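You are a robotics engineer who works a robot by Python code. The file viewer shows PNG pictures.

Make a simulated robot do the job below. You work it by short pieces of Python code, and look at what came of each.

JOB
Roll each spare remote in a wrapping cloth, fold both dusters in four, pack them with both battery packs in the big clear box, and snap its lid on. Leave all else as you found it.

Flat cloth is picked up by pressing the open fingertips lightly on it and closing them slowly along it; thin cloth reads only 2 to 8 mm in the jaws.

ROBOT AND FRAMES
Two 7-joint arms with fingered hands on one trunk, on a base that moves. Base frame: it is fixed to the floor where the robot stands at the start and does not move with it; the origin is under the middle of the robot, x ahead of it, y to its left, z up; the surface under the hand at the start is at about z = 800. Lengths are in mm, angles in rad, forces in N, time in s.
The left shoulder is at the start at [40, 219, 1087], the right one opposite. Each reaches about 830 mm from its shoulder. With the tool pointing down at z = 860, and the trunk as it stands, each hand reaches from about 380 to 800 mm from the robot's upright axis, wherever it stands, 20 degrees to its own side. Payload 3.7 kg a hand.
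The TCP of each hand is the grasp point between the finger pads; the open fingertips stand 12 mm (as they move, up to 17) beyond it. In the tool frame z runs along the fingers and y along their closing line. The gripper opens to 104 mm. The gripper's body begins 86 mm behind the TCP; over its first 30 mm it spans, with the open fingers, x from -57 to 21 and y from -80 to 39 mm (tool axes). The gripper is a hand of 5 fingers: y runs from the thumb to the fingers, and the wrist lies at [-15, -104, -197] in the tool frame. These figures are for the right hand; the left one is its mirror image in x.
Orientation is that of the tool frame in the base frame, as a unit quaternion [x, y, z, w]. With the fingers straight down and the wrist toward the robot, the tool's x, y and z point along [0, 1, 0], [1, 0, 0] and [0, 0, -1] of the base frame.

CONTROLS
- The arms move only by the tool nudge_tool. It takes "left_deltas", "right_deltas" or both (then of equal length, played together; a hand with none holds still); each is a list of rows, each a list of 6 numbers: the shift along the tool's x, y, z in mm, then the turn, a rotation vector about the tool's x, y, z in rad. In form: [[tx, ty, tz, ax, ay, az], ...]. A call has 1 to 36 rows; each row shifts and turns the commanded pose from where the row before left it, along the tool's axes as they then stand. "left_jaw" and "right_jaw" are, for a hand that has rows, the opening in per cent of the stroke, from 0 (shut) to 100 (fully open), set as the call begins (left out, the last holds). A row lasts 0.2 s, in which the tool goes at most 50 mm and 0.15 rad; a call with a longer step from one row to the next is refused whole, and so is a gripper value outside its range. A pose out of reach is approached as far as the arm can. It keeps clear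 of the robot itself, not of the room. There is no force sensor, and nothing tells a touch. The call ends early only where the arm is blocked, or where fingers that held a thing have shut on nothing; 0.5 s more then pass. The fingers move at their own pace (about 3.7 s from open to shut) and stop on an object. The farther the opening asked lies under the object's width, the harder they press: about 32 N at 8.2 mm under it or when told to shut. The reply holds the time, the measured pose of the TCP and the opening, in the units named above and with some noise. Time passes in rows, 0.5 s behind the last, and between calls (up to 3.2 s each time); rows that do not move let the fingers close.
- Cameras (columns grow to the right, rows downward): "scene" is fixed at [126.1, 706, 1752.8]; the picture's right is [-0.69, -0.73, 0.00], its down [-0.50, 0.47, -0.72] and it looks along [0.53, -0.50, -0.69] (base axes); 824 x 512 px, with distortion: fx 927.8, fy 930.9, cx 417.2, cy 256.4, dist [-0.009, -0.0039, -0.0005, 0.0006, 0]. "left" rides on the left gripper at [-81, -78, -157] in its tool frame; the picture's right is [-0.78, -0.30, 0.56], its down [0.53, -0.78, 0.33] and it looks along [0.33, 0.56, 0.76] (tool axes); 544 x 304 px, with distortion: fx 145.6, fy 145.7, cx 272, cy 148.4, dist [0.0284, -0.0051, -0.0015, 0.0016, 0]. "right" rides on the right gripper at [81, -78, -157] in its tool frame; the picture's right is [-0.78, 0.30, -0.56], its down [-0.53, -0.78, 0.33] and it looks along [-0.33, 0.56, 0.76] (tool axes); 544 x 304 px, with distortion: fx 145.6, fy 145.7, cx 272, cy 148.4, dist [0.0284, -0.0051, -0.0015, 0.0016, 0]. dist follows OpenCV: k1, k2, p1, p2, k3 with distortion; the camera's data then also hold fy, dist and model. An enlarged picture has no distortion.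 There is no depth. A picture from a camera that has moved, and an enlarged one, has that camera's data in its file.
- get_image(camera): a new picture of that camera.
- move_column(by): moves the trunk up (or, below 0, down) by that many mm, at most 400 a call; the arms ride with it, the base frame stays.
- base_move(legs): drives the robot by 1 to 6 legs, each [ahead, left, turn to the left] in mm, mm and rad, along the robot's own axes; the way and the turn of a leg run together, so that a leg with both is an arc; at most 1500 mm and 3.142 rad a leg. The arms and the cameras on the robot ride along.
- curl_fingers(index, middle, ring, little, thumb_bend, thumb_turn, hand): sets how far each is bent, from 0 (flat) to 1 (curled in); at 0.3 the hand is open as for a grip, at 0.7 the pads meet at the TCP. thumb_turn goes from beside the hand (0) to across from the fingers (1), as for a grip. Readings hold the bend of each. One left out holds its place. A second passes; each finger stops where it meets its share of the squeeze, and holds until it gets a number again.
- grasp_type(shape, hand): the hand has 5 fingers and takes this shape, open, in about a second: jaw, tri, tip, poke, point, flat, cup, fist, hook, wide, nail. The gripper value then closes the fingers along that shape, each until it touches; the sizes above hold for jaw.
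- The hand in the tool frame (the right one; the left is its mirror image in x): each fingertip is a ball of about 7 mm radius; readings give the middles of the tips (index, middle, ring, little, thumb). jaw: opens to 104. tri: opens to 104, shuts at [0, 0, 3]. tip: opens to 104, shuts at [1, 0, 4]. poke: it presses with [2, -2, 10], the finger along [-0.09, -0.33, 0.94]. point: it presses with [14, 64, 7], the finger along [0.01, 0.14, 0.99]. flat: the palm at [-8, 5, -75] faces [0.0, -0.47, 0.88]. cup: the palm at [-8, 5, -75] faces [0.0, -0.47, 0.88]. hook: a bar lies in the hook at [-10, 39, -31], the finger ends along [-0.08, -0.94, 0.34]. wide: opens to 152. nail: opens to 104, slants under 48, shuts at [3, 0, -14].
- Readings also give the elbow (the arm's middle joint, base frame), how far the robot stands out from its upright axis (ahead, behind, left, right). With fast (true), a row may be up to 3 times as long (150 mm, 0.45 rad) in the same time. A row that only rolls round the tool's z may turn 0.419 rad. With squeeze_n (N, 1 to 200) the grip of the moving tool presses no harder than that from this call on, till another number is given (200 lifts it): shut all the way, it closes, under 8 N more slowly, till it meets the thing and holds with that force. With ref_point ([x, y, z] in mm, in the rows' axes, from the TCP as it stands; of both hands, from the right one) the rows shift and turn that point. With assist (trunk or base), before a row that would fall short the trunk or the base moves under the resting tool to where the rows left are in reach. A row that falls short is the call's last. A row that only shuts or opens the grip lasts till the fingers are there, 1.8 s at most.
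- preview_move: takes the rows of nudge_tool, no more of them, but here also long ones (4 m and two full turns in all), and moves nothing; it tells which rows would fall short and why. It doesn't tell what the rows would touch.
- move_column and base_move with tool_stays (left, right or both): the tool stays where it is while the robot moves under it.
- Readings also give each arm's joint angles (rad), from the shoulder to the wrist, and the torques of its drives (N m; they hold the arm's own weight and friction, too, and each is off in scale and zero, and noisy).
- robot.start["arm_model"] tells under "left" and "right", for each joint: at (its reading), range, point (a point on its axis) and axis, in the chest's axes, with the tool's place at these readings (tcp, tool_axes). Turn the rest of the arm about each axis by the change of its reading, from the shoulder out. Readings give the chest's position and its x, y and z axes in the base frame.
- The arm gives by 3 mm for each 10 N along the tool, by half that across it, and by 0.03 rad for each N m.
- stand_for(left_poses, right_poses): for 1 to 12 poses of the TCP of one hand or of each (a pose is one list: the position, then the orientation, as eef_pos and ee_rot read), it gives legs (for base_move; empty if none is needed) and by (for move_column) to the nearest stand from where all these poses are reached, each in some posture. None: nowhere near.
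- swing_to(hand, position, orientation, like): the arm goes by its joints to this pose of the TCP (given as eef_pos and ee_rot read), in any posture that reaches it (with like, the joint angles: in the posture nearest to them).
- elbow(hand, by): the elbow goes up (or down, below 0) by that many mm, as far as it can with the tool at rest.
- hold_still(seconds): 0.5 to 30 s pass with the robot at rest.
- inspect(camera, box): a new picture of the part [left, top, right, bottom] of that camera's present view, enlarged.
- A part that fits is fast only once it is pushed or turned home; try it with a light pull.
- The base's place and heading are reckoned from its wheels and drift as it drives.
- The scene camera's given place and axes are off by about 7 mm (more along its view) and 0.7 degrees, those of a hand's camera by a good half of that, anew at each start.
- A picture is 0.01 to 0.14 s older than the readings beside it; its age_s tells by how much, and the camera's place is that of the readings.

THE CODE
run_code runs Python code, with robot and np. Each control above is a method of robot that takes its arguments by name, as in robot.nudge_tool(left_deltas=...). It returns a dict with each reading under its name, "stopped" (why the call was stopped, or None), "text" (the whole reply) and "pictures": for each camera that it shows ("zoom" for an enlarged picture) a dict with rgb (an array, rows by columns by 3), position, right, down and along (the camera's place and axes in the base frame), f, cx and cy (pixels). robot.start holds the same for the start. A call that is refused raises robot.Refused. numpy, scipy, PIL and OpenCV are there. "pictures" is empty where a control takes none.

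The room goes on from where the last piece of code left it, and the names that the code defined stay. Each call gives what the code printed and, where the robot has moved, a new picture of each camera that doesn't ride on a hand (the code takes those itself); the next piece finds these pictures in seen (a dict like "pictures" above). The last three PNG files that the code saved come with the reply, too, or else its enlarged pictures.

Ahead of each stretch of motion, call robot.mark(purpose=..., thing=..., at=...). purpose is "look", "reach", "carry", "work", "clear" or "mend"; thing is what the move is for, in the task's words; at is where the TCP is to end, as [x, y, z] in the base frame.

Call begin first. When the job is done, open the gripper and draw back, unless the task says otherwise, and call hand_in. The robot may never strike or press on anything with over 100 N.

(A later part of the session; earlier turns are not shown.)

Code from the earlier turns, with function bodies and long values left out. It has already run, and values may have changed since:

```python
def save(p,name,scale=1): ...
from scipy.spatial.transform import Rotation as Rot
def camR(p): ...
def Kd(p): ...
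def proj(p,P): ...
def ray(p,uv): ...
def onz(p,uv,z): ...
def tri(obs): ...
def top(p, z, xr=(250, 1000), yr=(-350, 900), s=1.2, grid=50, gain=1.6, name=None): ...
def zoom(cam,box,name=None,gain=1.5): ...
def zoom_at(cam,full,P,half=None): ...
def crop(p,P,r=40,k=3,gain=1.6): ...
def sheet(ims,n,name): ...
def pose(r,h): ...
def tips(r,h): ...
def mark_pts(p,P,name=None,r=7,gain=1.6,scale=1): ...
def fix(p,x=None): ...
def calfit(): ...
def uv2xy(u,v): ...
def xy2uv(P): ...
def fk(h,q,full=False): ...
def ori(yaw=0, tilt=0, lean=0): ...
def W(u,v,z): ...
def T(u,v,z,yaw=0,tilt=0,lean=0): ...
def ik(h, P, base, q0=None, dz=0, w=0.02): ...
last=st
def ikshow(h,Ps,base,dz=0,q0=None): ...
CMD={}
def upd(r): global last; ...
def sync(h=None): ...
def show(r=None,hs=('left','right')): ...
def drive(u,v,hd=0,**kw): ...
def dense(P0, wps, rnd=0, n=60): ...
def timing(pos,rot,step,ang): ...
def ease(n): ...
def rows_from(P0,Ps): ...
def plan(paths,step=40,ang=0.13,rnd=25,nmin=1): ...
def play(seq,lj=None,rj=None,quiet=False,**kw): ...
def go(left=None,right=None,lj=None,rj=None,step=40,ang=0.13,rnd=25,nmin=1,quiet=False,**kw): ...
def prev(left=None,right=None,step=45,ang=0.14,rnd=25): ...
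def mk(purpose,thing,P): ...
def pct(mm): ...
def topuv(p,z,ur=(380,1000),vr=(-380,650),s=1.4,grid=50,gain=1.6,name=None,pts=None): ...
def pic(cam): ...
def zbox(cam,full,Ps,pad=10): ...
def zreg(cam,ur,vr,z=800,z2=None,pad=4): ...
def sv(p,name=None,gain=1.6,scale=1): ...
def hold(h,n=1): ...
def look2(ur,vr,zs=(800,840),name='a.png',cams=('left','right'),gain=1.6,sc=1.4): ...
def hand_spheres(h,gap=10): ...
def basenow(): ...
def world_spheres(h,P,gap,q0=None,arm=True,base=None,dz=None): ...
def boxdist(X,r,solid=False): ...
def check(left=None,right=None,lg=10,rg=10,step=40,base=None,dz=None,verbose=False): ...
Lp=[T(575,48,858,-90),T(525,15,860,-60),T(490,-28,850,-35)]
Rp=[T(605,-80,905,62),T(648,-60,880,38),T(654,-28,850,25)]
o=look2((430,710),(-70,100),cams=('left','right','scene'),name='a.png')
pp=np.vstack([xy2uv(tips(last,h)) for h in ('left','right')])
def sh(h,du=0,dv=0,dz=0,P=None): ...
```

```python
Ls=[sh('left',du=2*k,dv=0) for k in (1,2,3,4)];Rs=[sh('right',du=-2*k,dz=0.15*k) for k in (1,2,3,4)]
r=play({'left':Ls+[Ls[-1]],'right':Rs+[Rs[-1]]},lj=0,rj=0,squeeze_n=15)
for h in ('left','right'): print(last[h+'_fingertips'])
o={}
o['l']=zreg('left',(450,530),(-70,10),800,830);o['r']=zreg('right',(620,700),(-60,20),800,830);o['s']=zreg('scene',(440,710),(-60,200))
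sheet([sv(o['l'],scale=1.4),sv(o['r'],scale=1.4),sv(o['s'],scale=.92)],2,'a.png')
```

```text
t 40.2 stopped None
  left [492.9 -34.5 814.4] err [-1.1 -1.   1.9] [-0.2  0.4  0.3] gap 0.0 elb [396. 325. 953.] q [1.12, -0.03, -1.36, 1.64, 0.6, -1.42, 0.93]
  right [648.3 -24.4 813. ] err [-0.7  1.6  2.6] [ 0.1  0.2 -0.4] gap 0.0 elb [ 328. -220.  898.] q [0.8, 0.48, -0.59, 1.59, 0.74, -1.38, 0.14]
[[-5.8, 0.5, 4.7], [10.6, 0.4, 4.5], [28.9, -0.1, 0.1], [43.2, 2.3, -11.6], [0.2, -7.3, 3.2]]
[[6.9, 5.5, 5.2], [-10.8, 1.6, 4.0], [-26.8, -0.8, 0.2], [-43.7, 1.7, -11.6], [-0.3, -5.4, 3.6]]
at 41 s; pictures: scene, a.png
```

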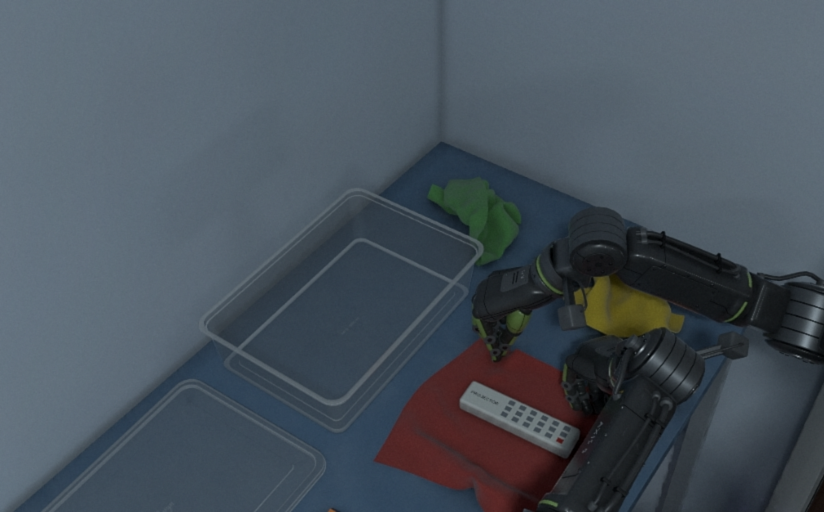

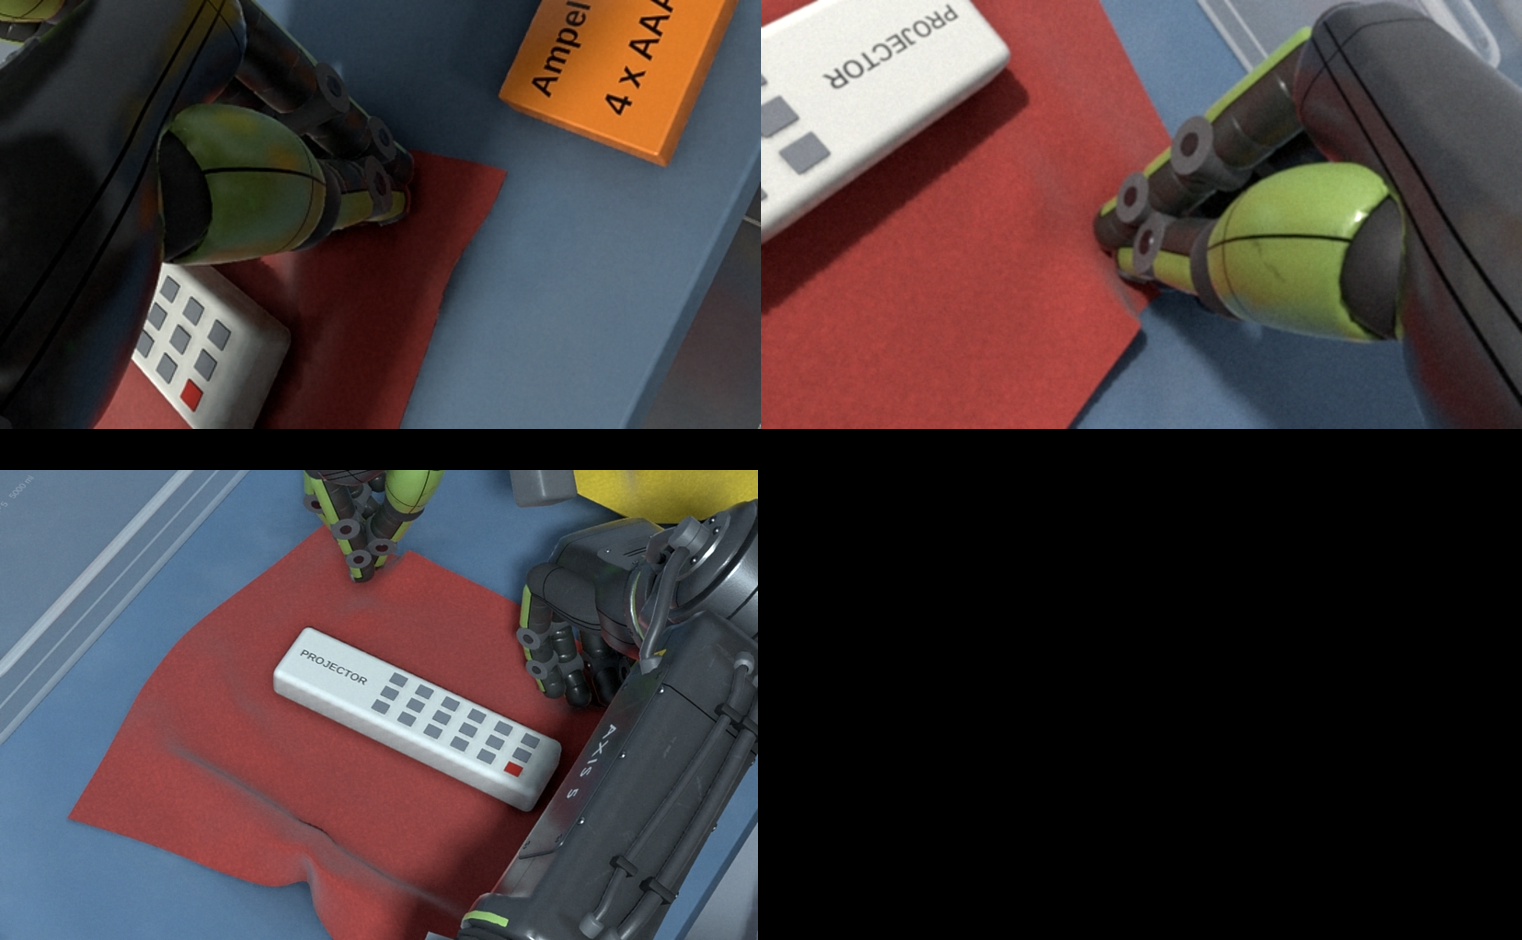

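```python
mk('work','red wrapping cloth: first flap over the remote',T(494,50,835))
go([sh('left',dv=3,dz=20)],[sh('right',dv=3,dz=22)],step=9)
for h in ('left','right'): print(last[h+'_fingertips'])
def look3(lr,rr,sr,name='a.png',z2=840):
    o={}
    o['l']=zreg('left',*lr,800,z2);o['r']=zreg('right',*rr,800,z2);o['s']=zreg('scene',*sr,800,z2)
    sheet([sv(o['l'],scale=1.4),sv(o['r'],scale=1.4),sv(o['s'],scale=.92)],2,name); return o
o=look3(((440,540),(-70,30)),((600,700),(-60,40)),((440,710),(-60,200)))
```

```text
t 42.2 stopped None
  left [493.5 -31.4 831.1] err [-0.5 -0.9 -1.4] [-0.1  0.5  0.2] gap 0.0 elb [399. 326. 960.] q [1.15, -0.03, -1.34, 1.67, 0.62, -1.46, 0.93]
  right [648.8 -22.3 831.8] err [-0.2  0.7 -0.6] [ 0.4  0.2 -0.4] gap 0.0 elb [ 335. -219.  905.] q [0.83, 0.47, -0.58, 1.61, 0.75, -1.43, 0.15]
[[-7.1, 4.9, 4.6], [11.1, 1.0, 2.5], [28.6, 2.9, 0.3], [43.0, 5.4, -12.9], [-0.5, -5.3, 2.8]]
[[5.6, 4.7, 5.2], [-10.8, 1.6, 4.0], [-26.4, 2.5, -0.6], [-42.7, 5.0, -12.2], [-1.2, -3.9, 2.5]]
at 46 s; pictures: scene, a.png
```

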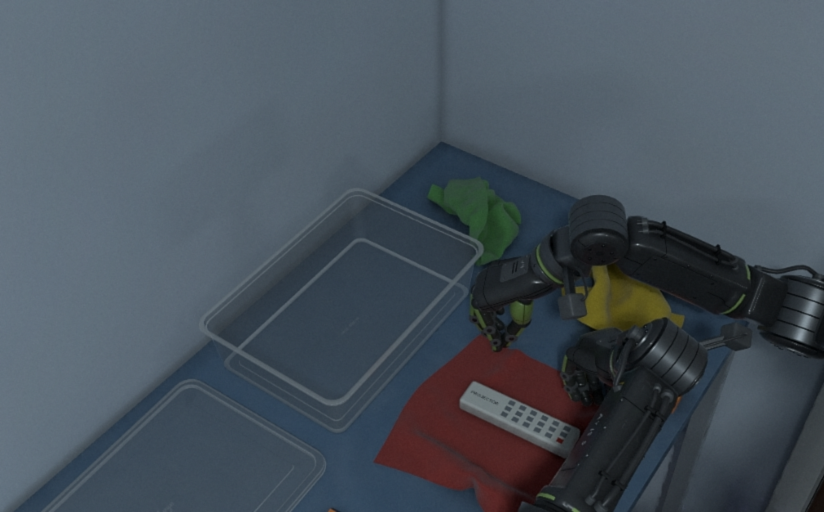

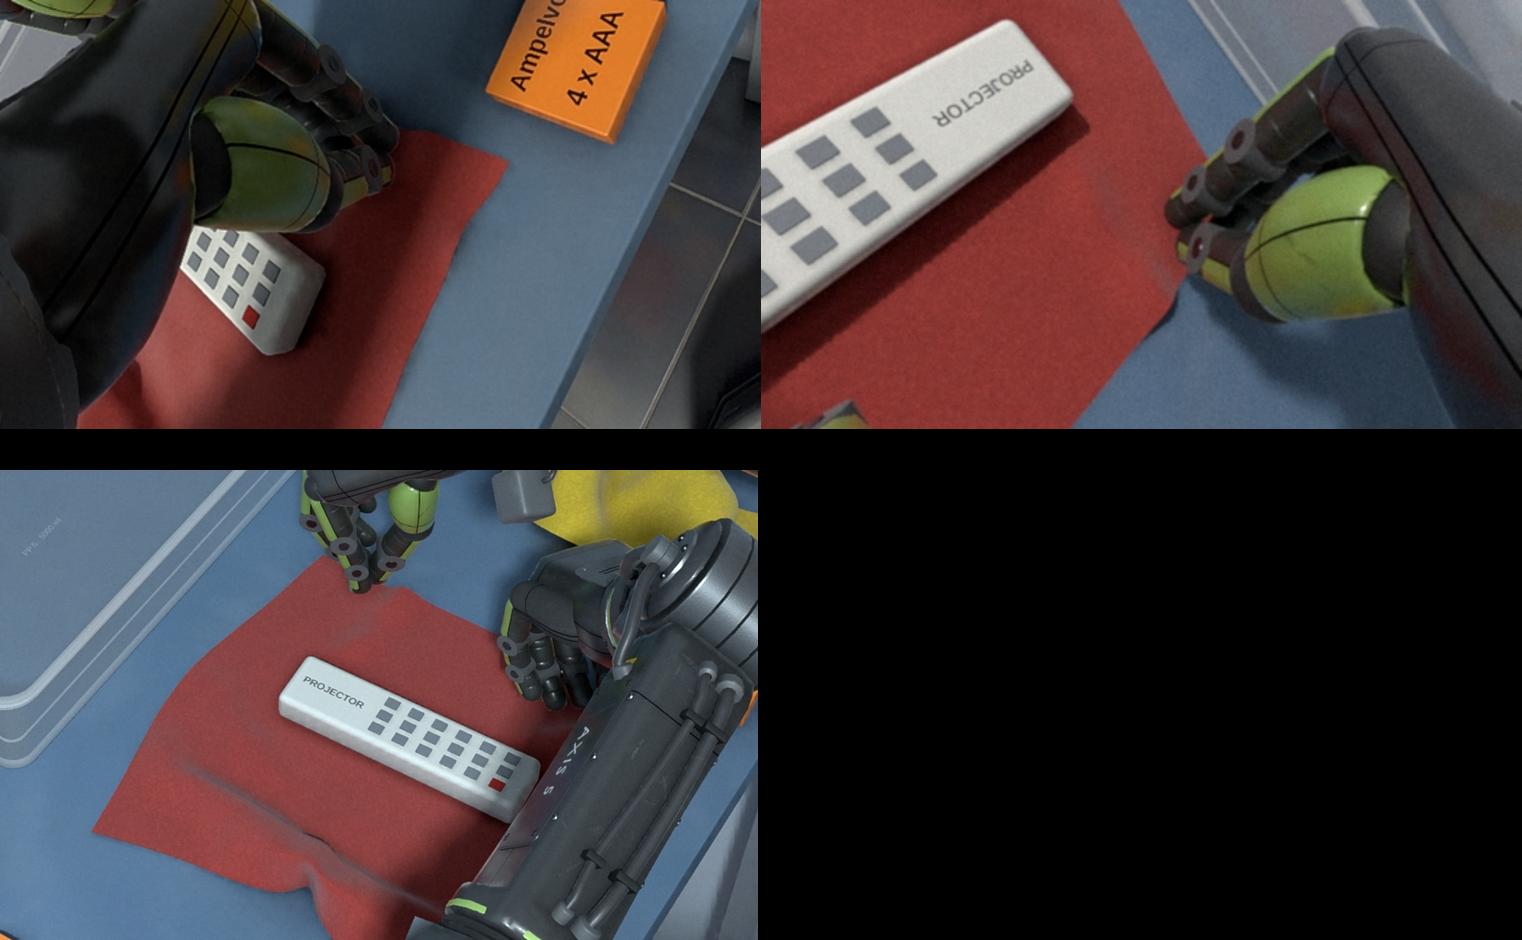

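```python
sheet([topuv(o[c],803,(420,720),(-90,110),s=2.5,grid=20,gain=1.5) for c in o],3,'b.png')
check([T(494,-30,830,-28),T(494,-30,812,-28)],[T(644,-22,830,20),T(644,-22,810,20)],46,46)
```

```text
min: hands 26 box 18 wallR 96 wallB 262 table 37 ikL -0 ikR -0 rows [0, 0, 0, 0, 1, 0, 0] of 2
at 46 s; pictures: b.png
```

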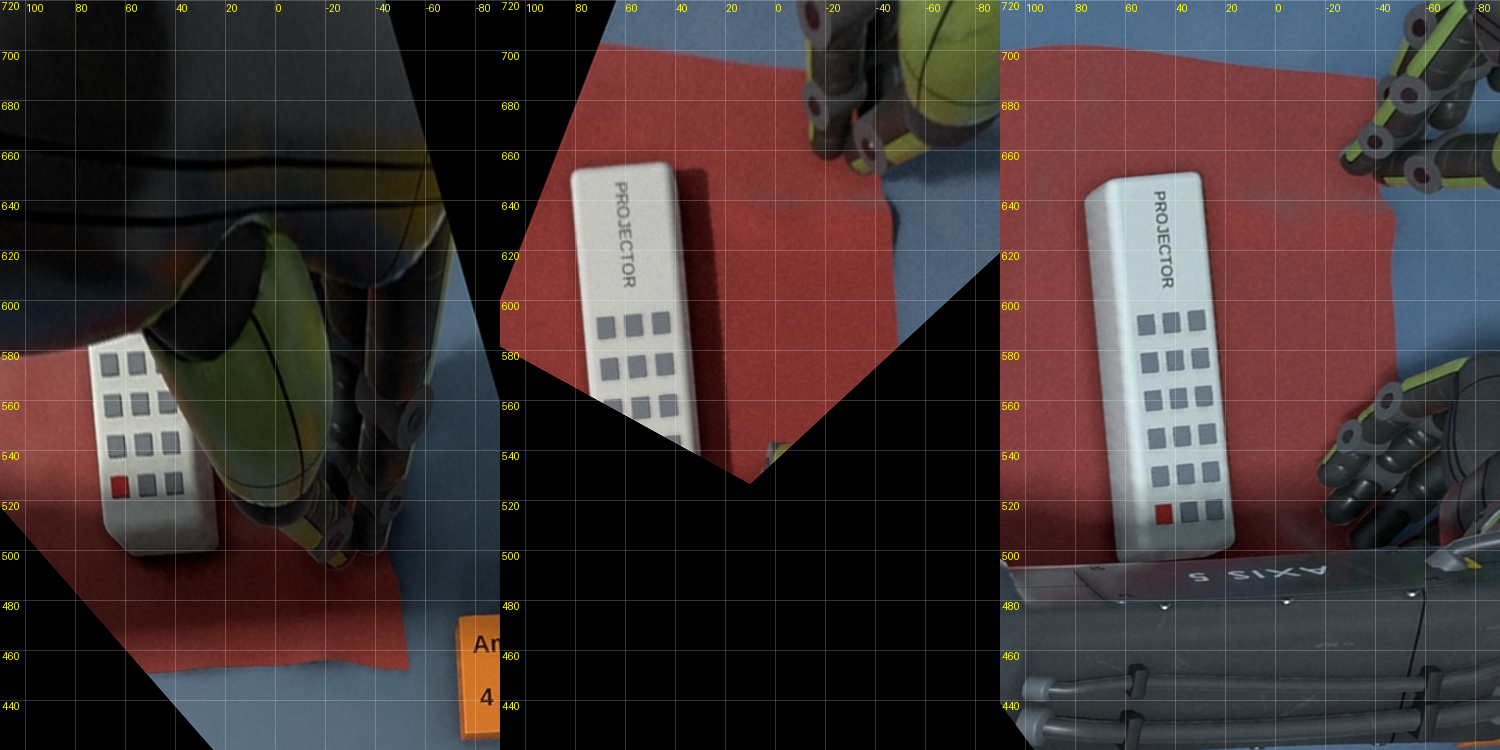

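```python
mk('mend','right edge of the red wrapping cloth: pinch again',T(494,-22,813))
go([T(494,-21,820,-28)],[T(646,-22,818,20)],lj=pct(46),rj=pct(46),nmin=7,quiet=True)
go([T(494,-21,812.8,-28)],[T(646,-22,810.3,20)],step=8)
for h in ('left','right'): print(last[h+'_fingertips'])
r=play(hold(('left','right')),lj=0,rj=0,squeeze_n=7)
for h in ('left','right'): print(last[h+'_fingertips'])
o=look3(((440,540),(-70,30)),((600,700),(-60,40)),((440,710),(-60,200)))
```

```text
t 49.1 stopped None
  left [493.6 -22.3 814. ] err [-0.4 -1.3  1.2] [-0.2  0.4  0.2] gap 44.0 elb [394. 327. 948.] q [1.1, -0.02, -1.36, 1.68, 0.54, -1.5, 1.04]
  right [645.  -20.6 812.1] err [-1.   1.4  1.8] [ 0.   0.3 -0.3] gap 46.2 elb [ 325. -217.  893.] q [0.78, 0.46, -0.59, 1.63, 0.66, -1.4, 0.25]
[[-6.6, 30.2, 4.0], [12.0, 29.1, 4.3], [28.3, 30.4, 0.1], [42.9, 32.1, -12.4], [0.0, -30.3, 2.0]]
[[6.6, 28.9, 4.2], [-11.1, 29.8, 3.8], [-27.6, 30.2, 0.3], [-42.7, 33.0, -12.5], [-0.5, -30.8, 3.0]]
t 51.8 stopped None
  left [494.2 -22.3 813.9] err [ 0.2 -1.3  1.1] [-0.2  0.4  0.2] gap 1.9 elb [394. 327. 948.] q [1.1, -0.02, -1.35, 1.68, 0.54, -1.5, 1.04]
  right [645.3 -20.4 812.1] err [-0.7  1.6  1.8] [ 0.3  0.3 -0.3] gap 0.0 elb [ 327. -216.  894.] q [0.78, 0.46, -0.59, 1.62, 0.66, -1.41, 0.25]
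[[-6.0, 17.8, 4.1], [11.1, 7.9, 3.3], [28.4, 7.6, 0.7], [43.0, 10.3, -12.5], [-0.7, 0.4, 2.4]]
[[6.4, -1.8, 3.0], [-10.9, -1.4, 3.9], [-28.0, -0.6, 1.2], [-43.2, 1.8, -13.1], [1.3, -16.7, 2.9]]
at 53 s; pictures: scene, a.png
```

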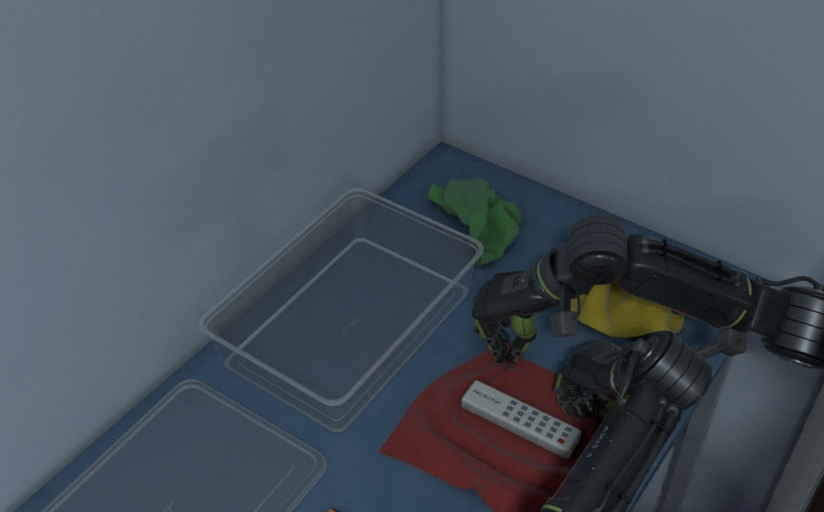

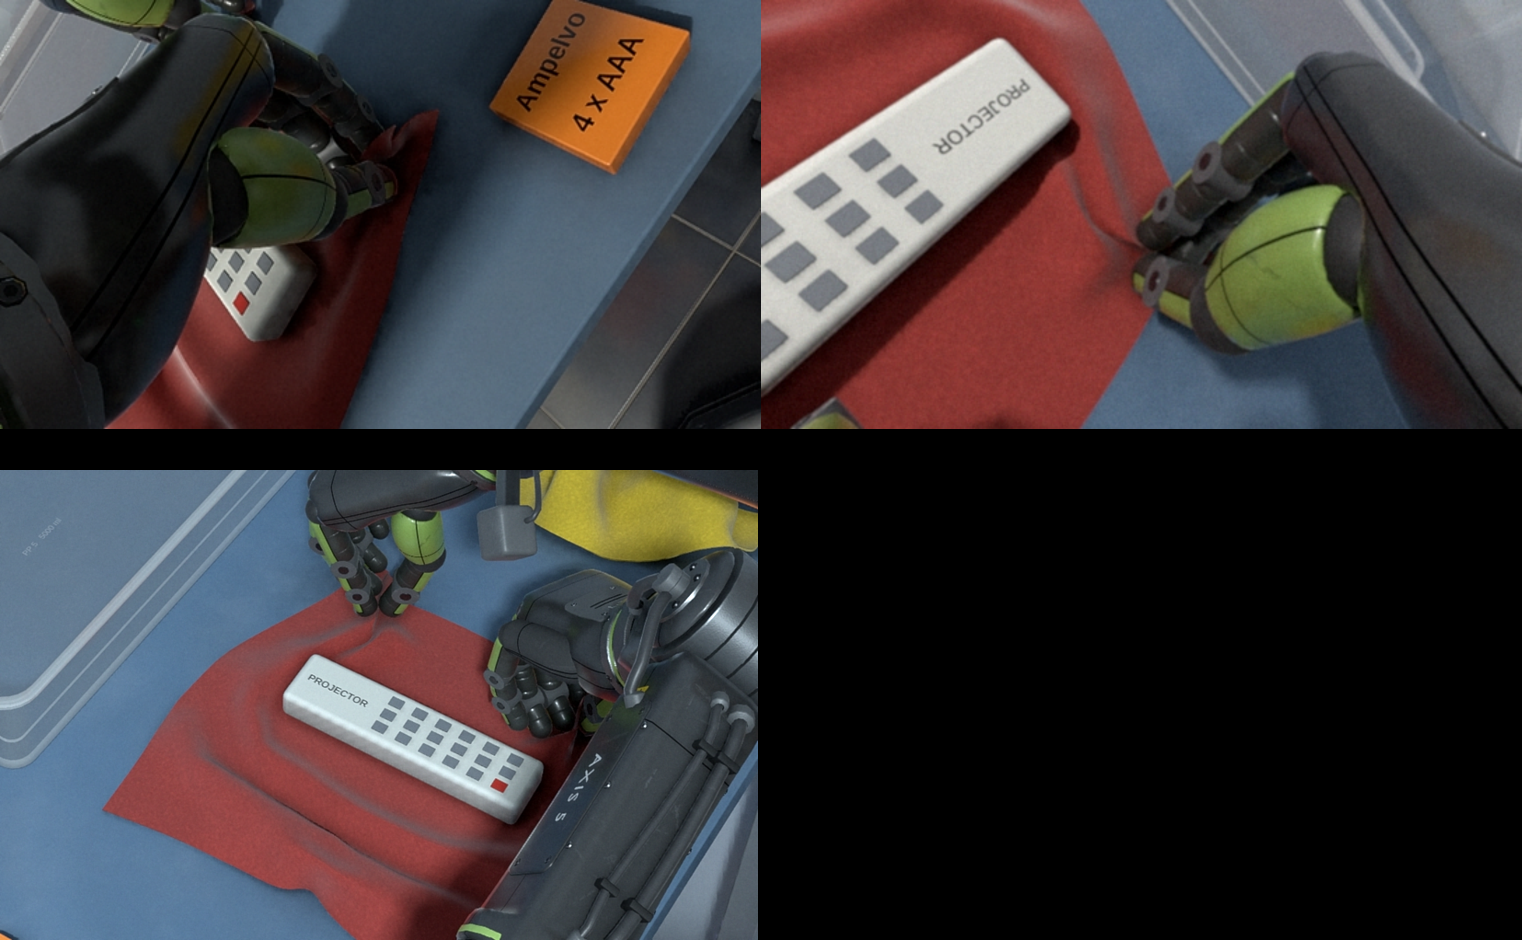

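```python
mk('work','red wrapping cloth: first flap over the remote',T(497,50,835))
r=play({'left':[sh('left',du=2,dz=1),sh('left',du=3,dz=1.5)],'right':[sh('right',du=-2,dz=1),sh('right',du=-3,dz=1.5)]},lj=0,rj=0,squeeze_n=16,quiet=True)
go([T(496,-18,832,-28),T(495,-8,845,-28)],[T(644,-16,830,20),T(645,-4,843,20)],step=12,rnd=8)
for h in ('left','right'): print(last[h+'_fingertips'])
o=look3(((440,560),(-60,50)),((580,700),(-50,60)),((440,710),(-60,200)),z2=850)
```

```text
t 55.6 stopped None
  left [494.8  -8.8 844. ] err [-0.2 -0.8 -1. ] [0.1 0.4 0.2] gap 0.0 elb [401. 335. 964.] q [1.16, 0.0, -1.31, 1.74, 0.61, -1.56, 1.03]
  right [644.2  -3.3 842.8] err [-0.8  0.7 -0.2] [ 0.4  0.2 -0.3] gap 0.0 elb [ 341. -206.  905.] q [0.85, 0.43, -0.6, 1.65, 0.66, -1.49, 0.29]
[[-5.9, 19.5, 3.4], [11.5, 6.0, 3.7], [28.1, 6.1, 0.1], [42.8, 9.2, -11.5], [-2.1, 3.9, 1.2]]
[[9.0, -7.0, 1.4], [-11.4, 3.4, 5.6], [-28.0, -0.6, 1.2], [-43.2, 1.8, -13.1], [-1.9, -6.0, -0.3]]
at 56 s; pictures: scene, a.png
```

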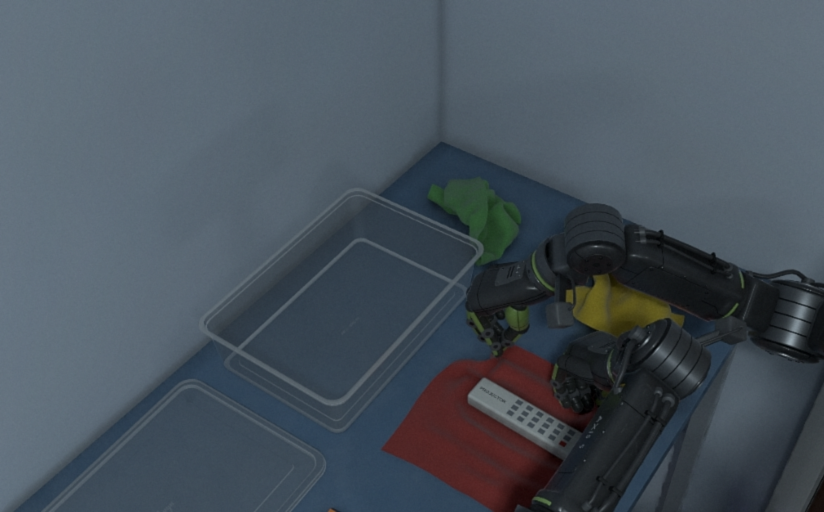

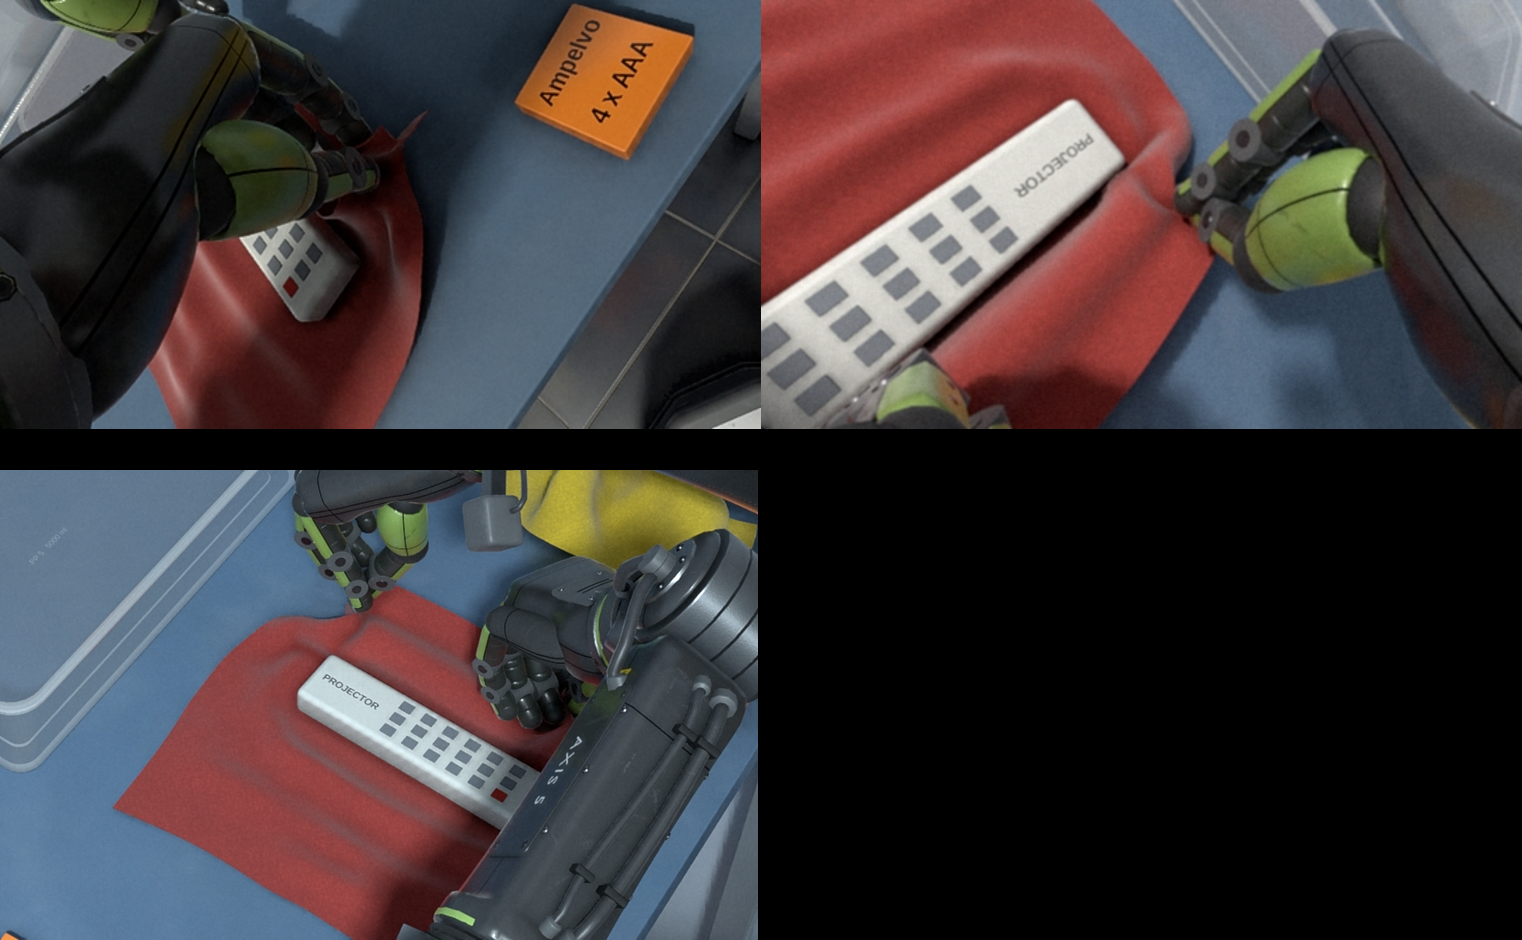

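```python
a=zreg('scene',(600,700),(-50,40),800,850);b=zreg('right',(620,680),(-30,20),810,850);c=zreg('left',(600,700),(-50,40),800,850);d=zreg('right',(480,560),(-40,30),800,860)
sheet([sv(a,scale=.92),sv(b,scale=1.4,gain=2),sv(c,scale=1.4,gain=2),sv(d,scale=1.4,gain=2)],2,'a.png')
```

```text
at 56 s; pictures: a.png
```

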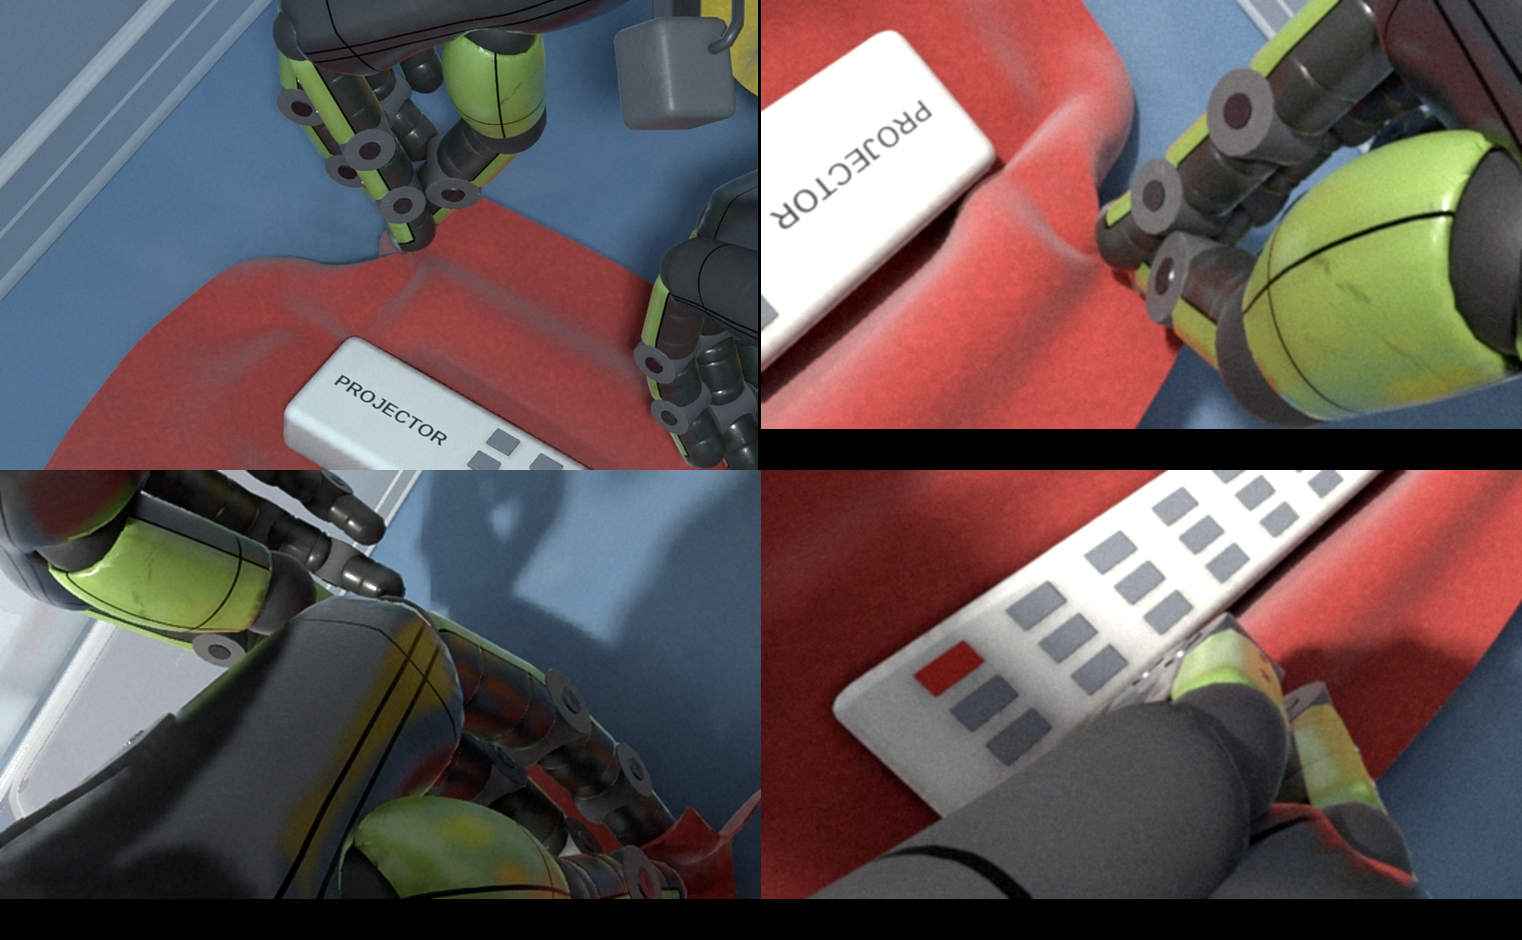

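```python
rr=zreg('right',(540,720),(-70,110),800,820)
sheet([topuv(p,805,(520,720),(-90,130),s=3.2,grid=20,gain=1.5,pts=xy2uv(tips(last,'right'))) for p in (rr,o['s'])],2,'b.png')
```

```text
at 56 s; pictures: b.png
```

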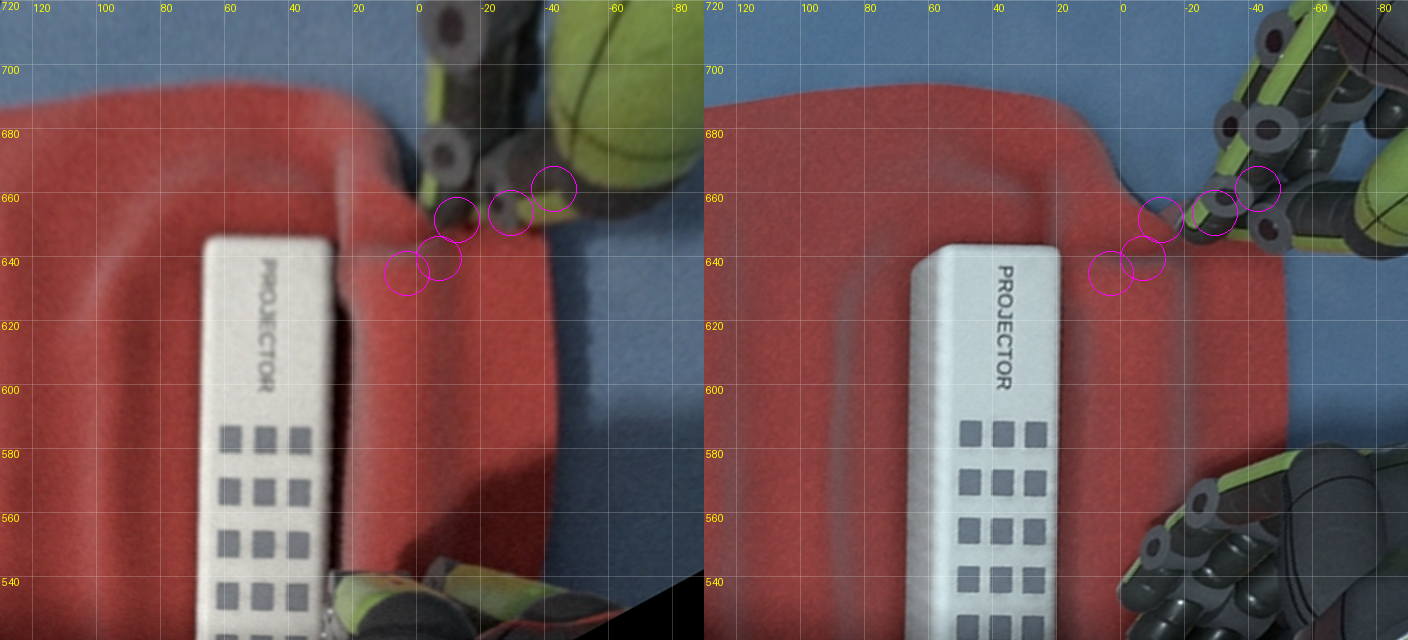

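```python
Lp=[T(495,20,853,-28),T(495,52,846,-28)];Rp=[T(645,22,851,20),T(645,52,844,20)]
check(Lp,Rp)
go(Lp,Rp,step=16,rnd=12)
for h in ('left','right'): print(last[h+'_fingertips'])
o=look3(((440,560),(-10,110)),((560,700),(-10,110)),((440,710),(-30,200)),z2=850)
```

```text
min: hands 25 box 26 wallR 127 wallB 272 table 58 ikL -0 ikR -0 rows [1, 1, 0, 0, 1, 0, 0] of 2
t 57.2 stopped None
  left [494.6  51.5 845.5] err [-0.4 -0.5 -0.5] [0.2 0.3 0.1] gap 0.0 elb [395. 393. 956.] q [1.13, 0.18, -1.27, 1.91, 0.64, -1.58, 1.0]
  right [644.3  53.2 844. ] err [-0.7  1.2  0. ] [ 0.4  0.  -0.3] gap 0.0 elb [ 357. -169.  905.] q [0.89, 0.31, -0.67, 1.61, 0.57, -1.52, 0.37]
[[-5.9, 19.5, 3.4], [11.5, 6.0, 3.7], [28.1, 6.1, 0.1], [42.8, 9.2, -11.5], [-2.1, 3.9, 1.2]]
[[4.3, -6.1, 1.5], [-11.4, 3.4, 5.6], [-28.0, -0.6, 1.2], [-43.2, 1.8, -13.1], [-4.3, -6.0, -0.4]]
at 57 s; pictures: scene, a.png
```

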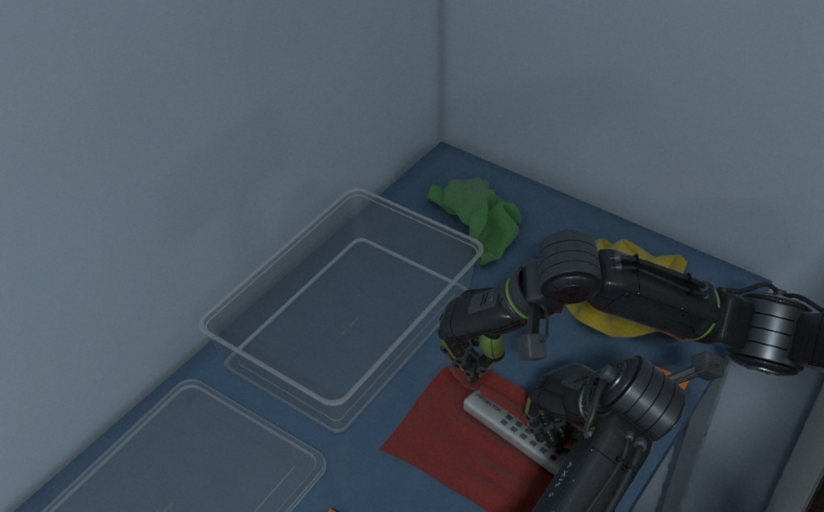

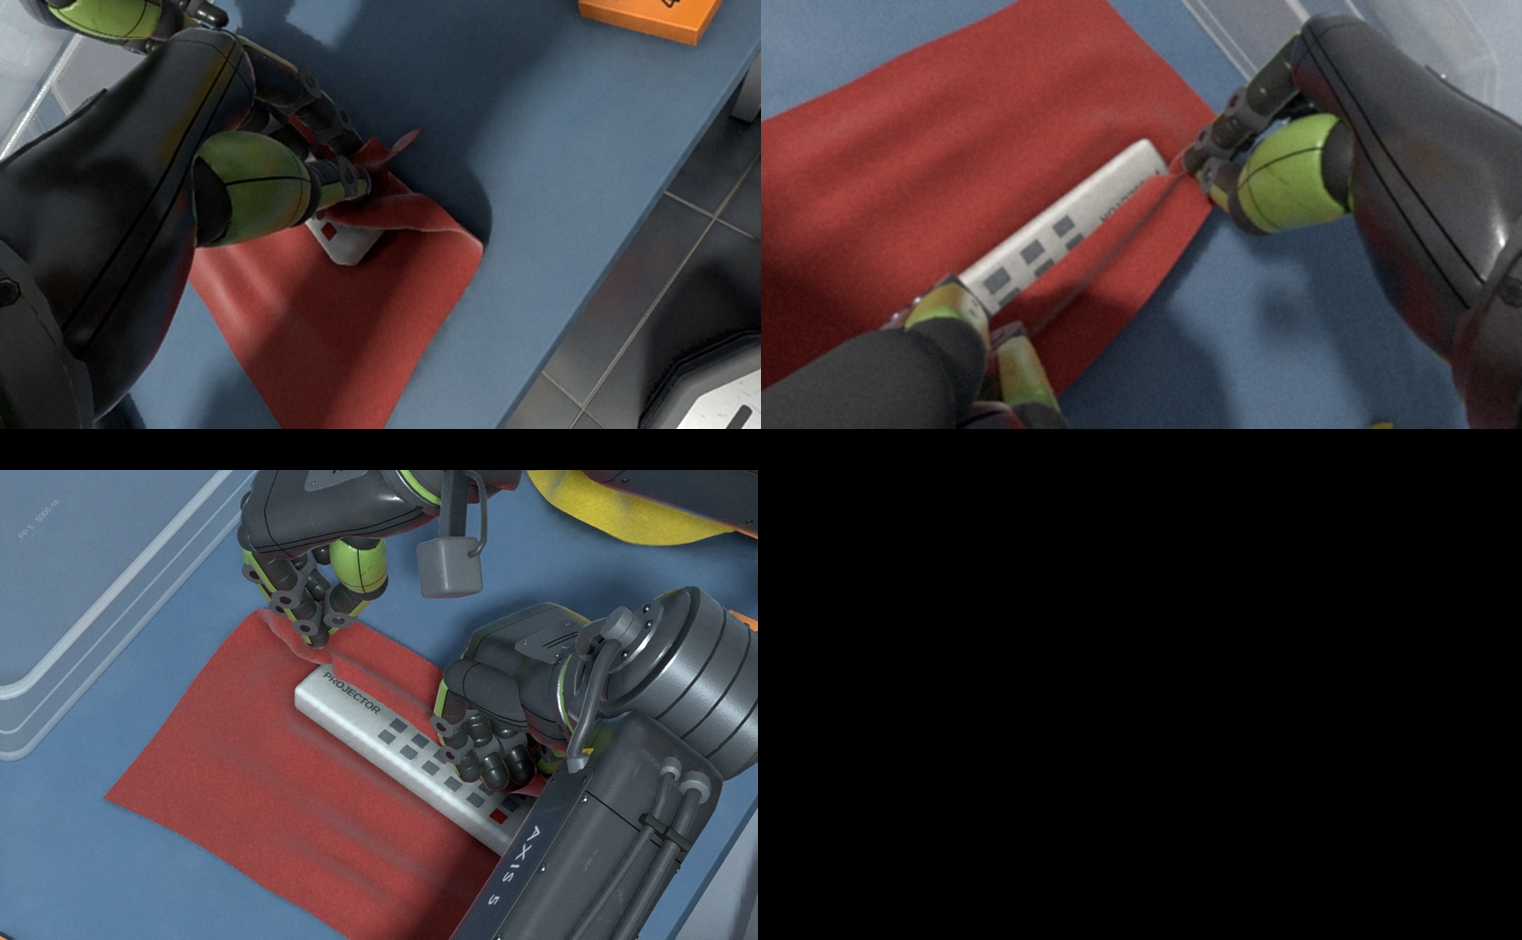

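```python
pp=np.vstack([xy2uv(tips(last,h)) for h in ('left','right')])
sheet([topuv(o[c],819,(430,720),(-20,200),s=2.3,grid=20,gain=1.5,pts=pp) for c in o],3,'b.png')
```

```text
at 57 s; pictures: b.png
```

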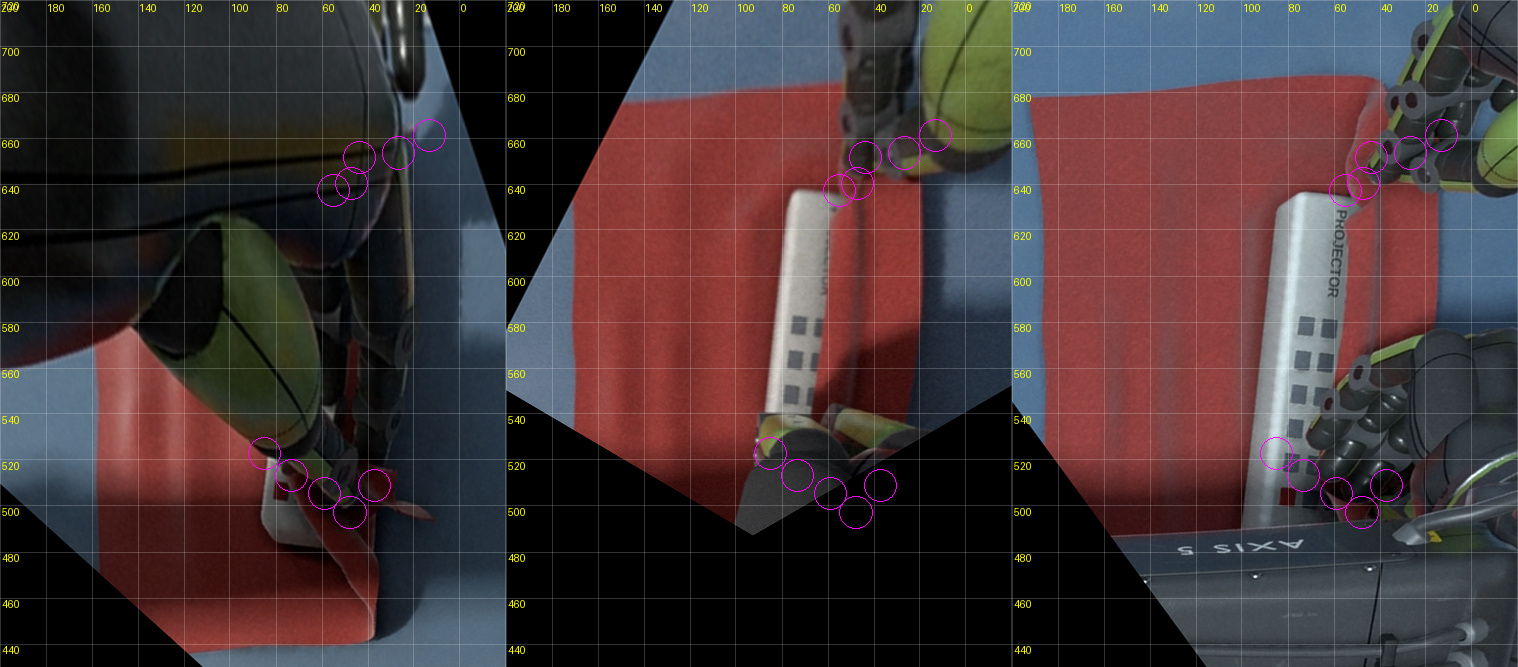

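```python
UAX=W(1,0,0);VAX=W(0,1,0)
def RU(P,deg): return (P[0],Rot.from_rotvec(UAX*np.radians(deg))*P[1])
def RV(P,deg): return (P[0],Rot.from_rotvec(VAX*np.radians(deg))*P[1])
Lp=[RU(T(492,85,850,-28),-12),RU(T(490,112,838,-28),-25)];Rp=[RU(T(645,78,848,20),-12),RU(T(645,102,836,20),-25)]
check(Lp,Rp)
prev(Lp,Rp)
```

```text
min: hands 23 box 24 wallR 155 wallB 272 table 55 ikL -0 ikR -0 rows [4, 4, 0, 2, 4, 3, 3] of 5
5 rows: every row is in reach
left fingertips at the last pose, as now bent (base frame): [[479.0, 183.0, 840.0], [473.0, 202.0, 831.0], [478.0, 217.0, 828.0], [485.0, 235.0, 834.0], [466.0, 191.0, 837.0]]
right fingertips at the last pose, as now bent (base frame): [[609.0, 213.0, 834.0], [625.0, 204.0, 834.0], [630.0, 191.0, 846.0], [638.0, 186.0, 864.0], [613.0, 207.0, 838.0]]
at 57 s; pictures: scene
```

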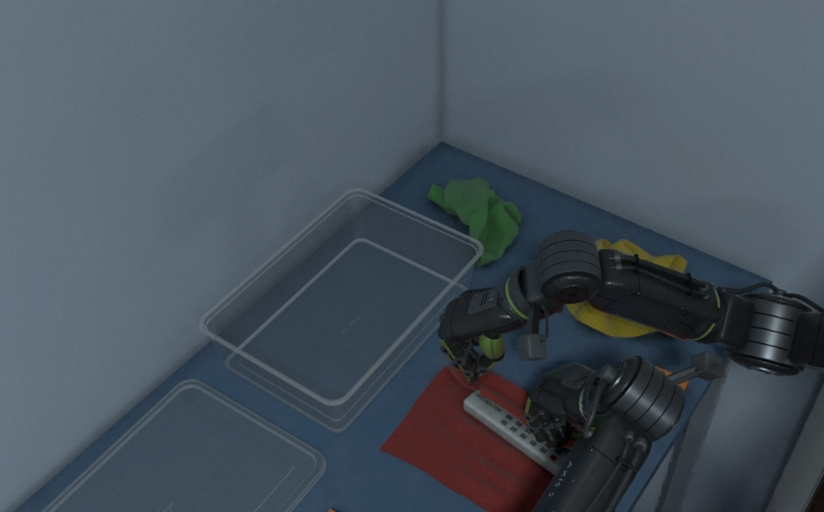

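```python
Lp=[RU(T(492,75,848,-28),-10),RU(T(490,96,838,-28),-22)];Rp=[RU(T(645,70,846,20),-10),RU(T(645,88,836,20),-22)]
go(Lp,Rp,step=16,ang=0.11,rnd=12)
o=look3(((440,560),(20,150)),((560,700),(20,150)),((440,710),(0,200)),z2=850)
pp=np.vstack([xy2uv(tips(last,h)) for h in ('left','right')])
sheet([topuv(o[c],819,(430,720),(-20,200),s=2.3,grid=20,gain=1.5,pts=pp) for c in o],3,'b.png')
```

```text
t 58.8 stopped None
  left [490.4  96.8 837.9] err [ 0.4  0.8 -0.1] [0.2 0.2 0.3] gap 0.0 elb [332. 499. 915.] q [0.88, 0.53, -1.13, 2.13, 0.61, -1.14, 1.02]
  right [643.9  90.1 836.8] err [-1.1  2.1  0.8] [ 0.2 -0.2 -0.1] gap 0.0 elb [ 389. -105.  937.] q [1.04, 0.12, -0.94, 1.44, 0.34, -1.7, 0.38]
at 59 s; pictures: scene, a.png, b.png
```

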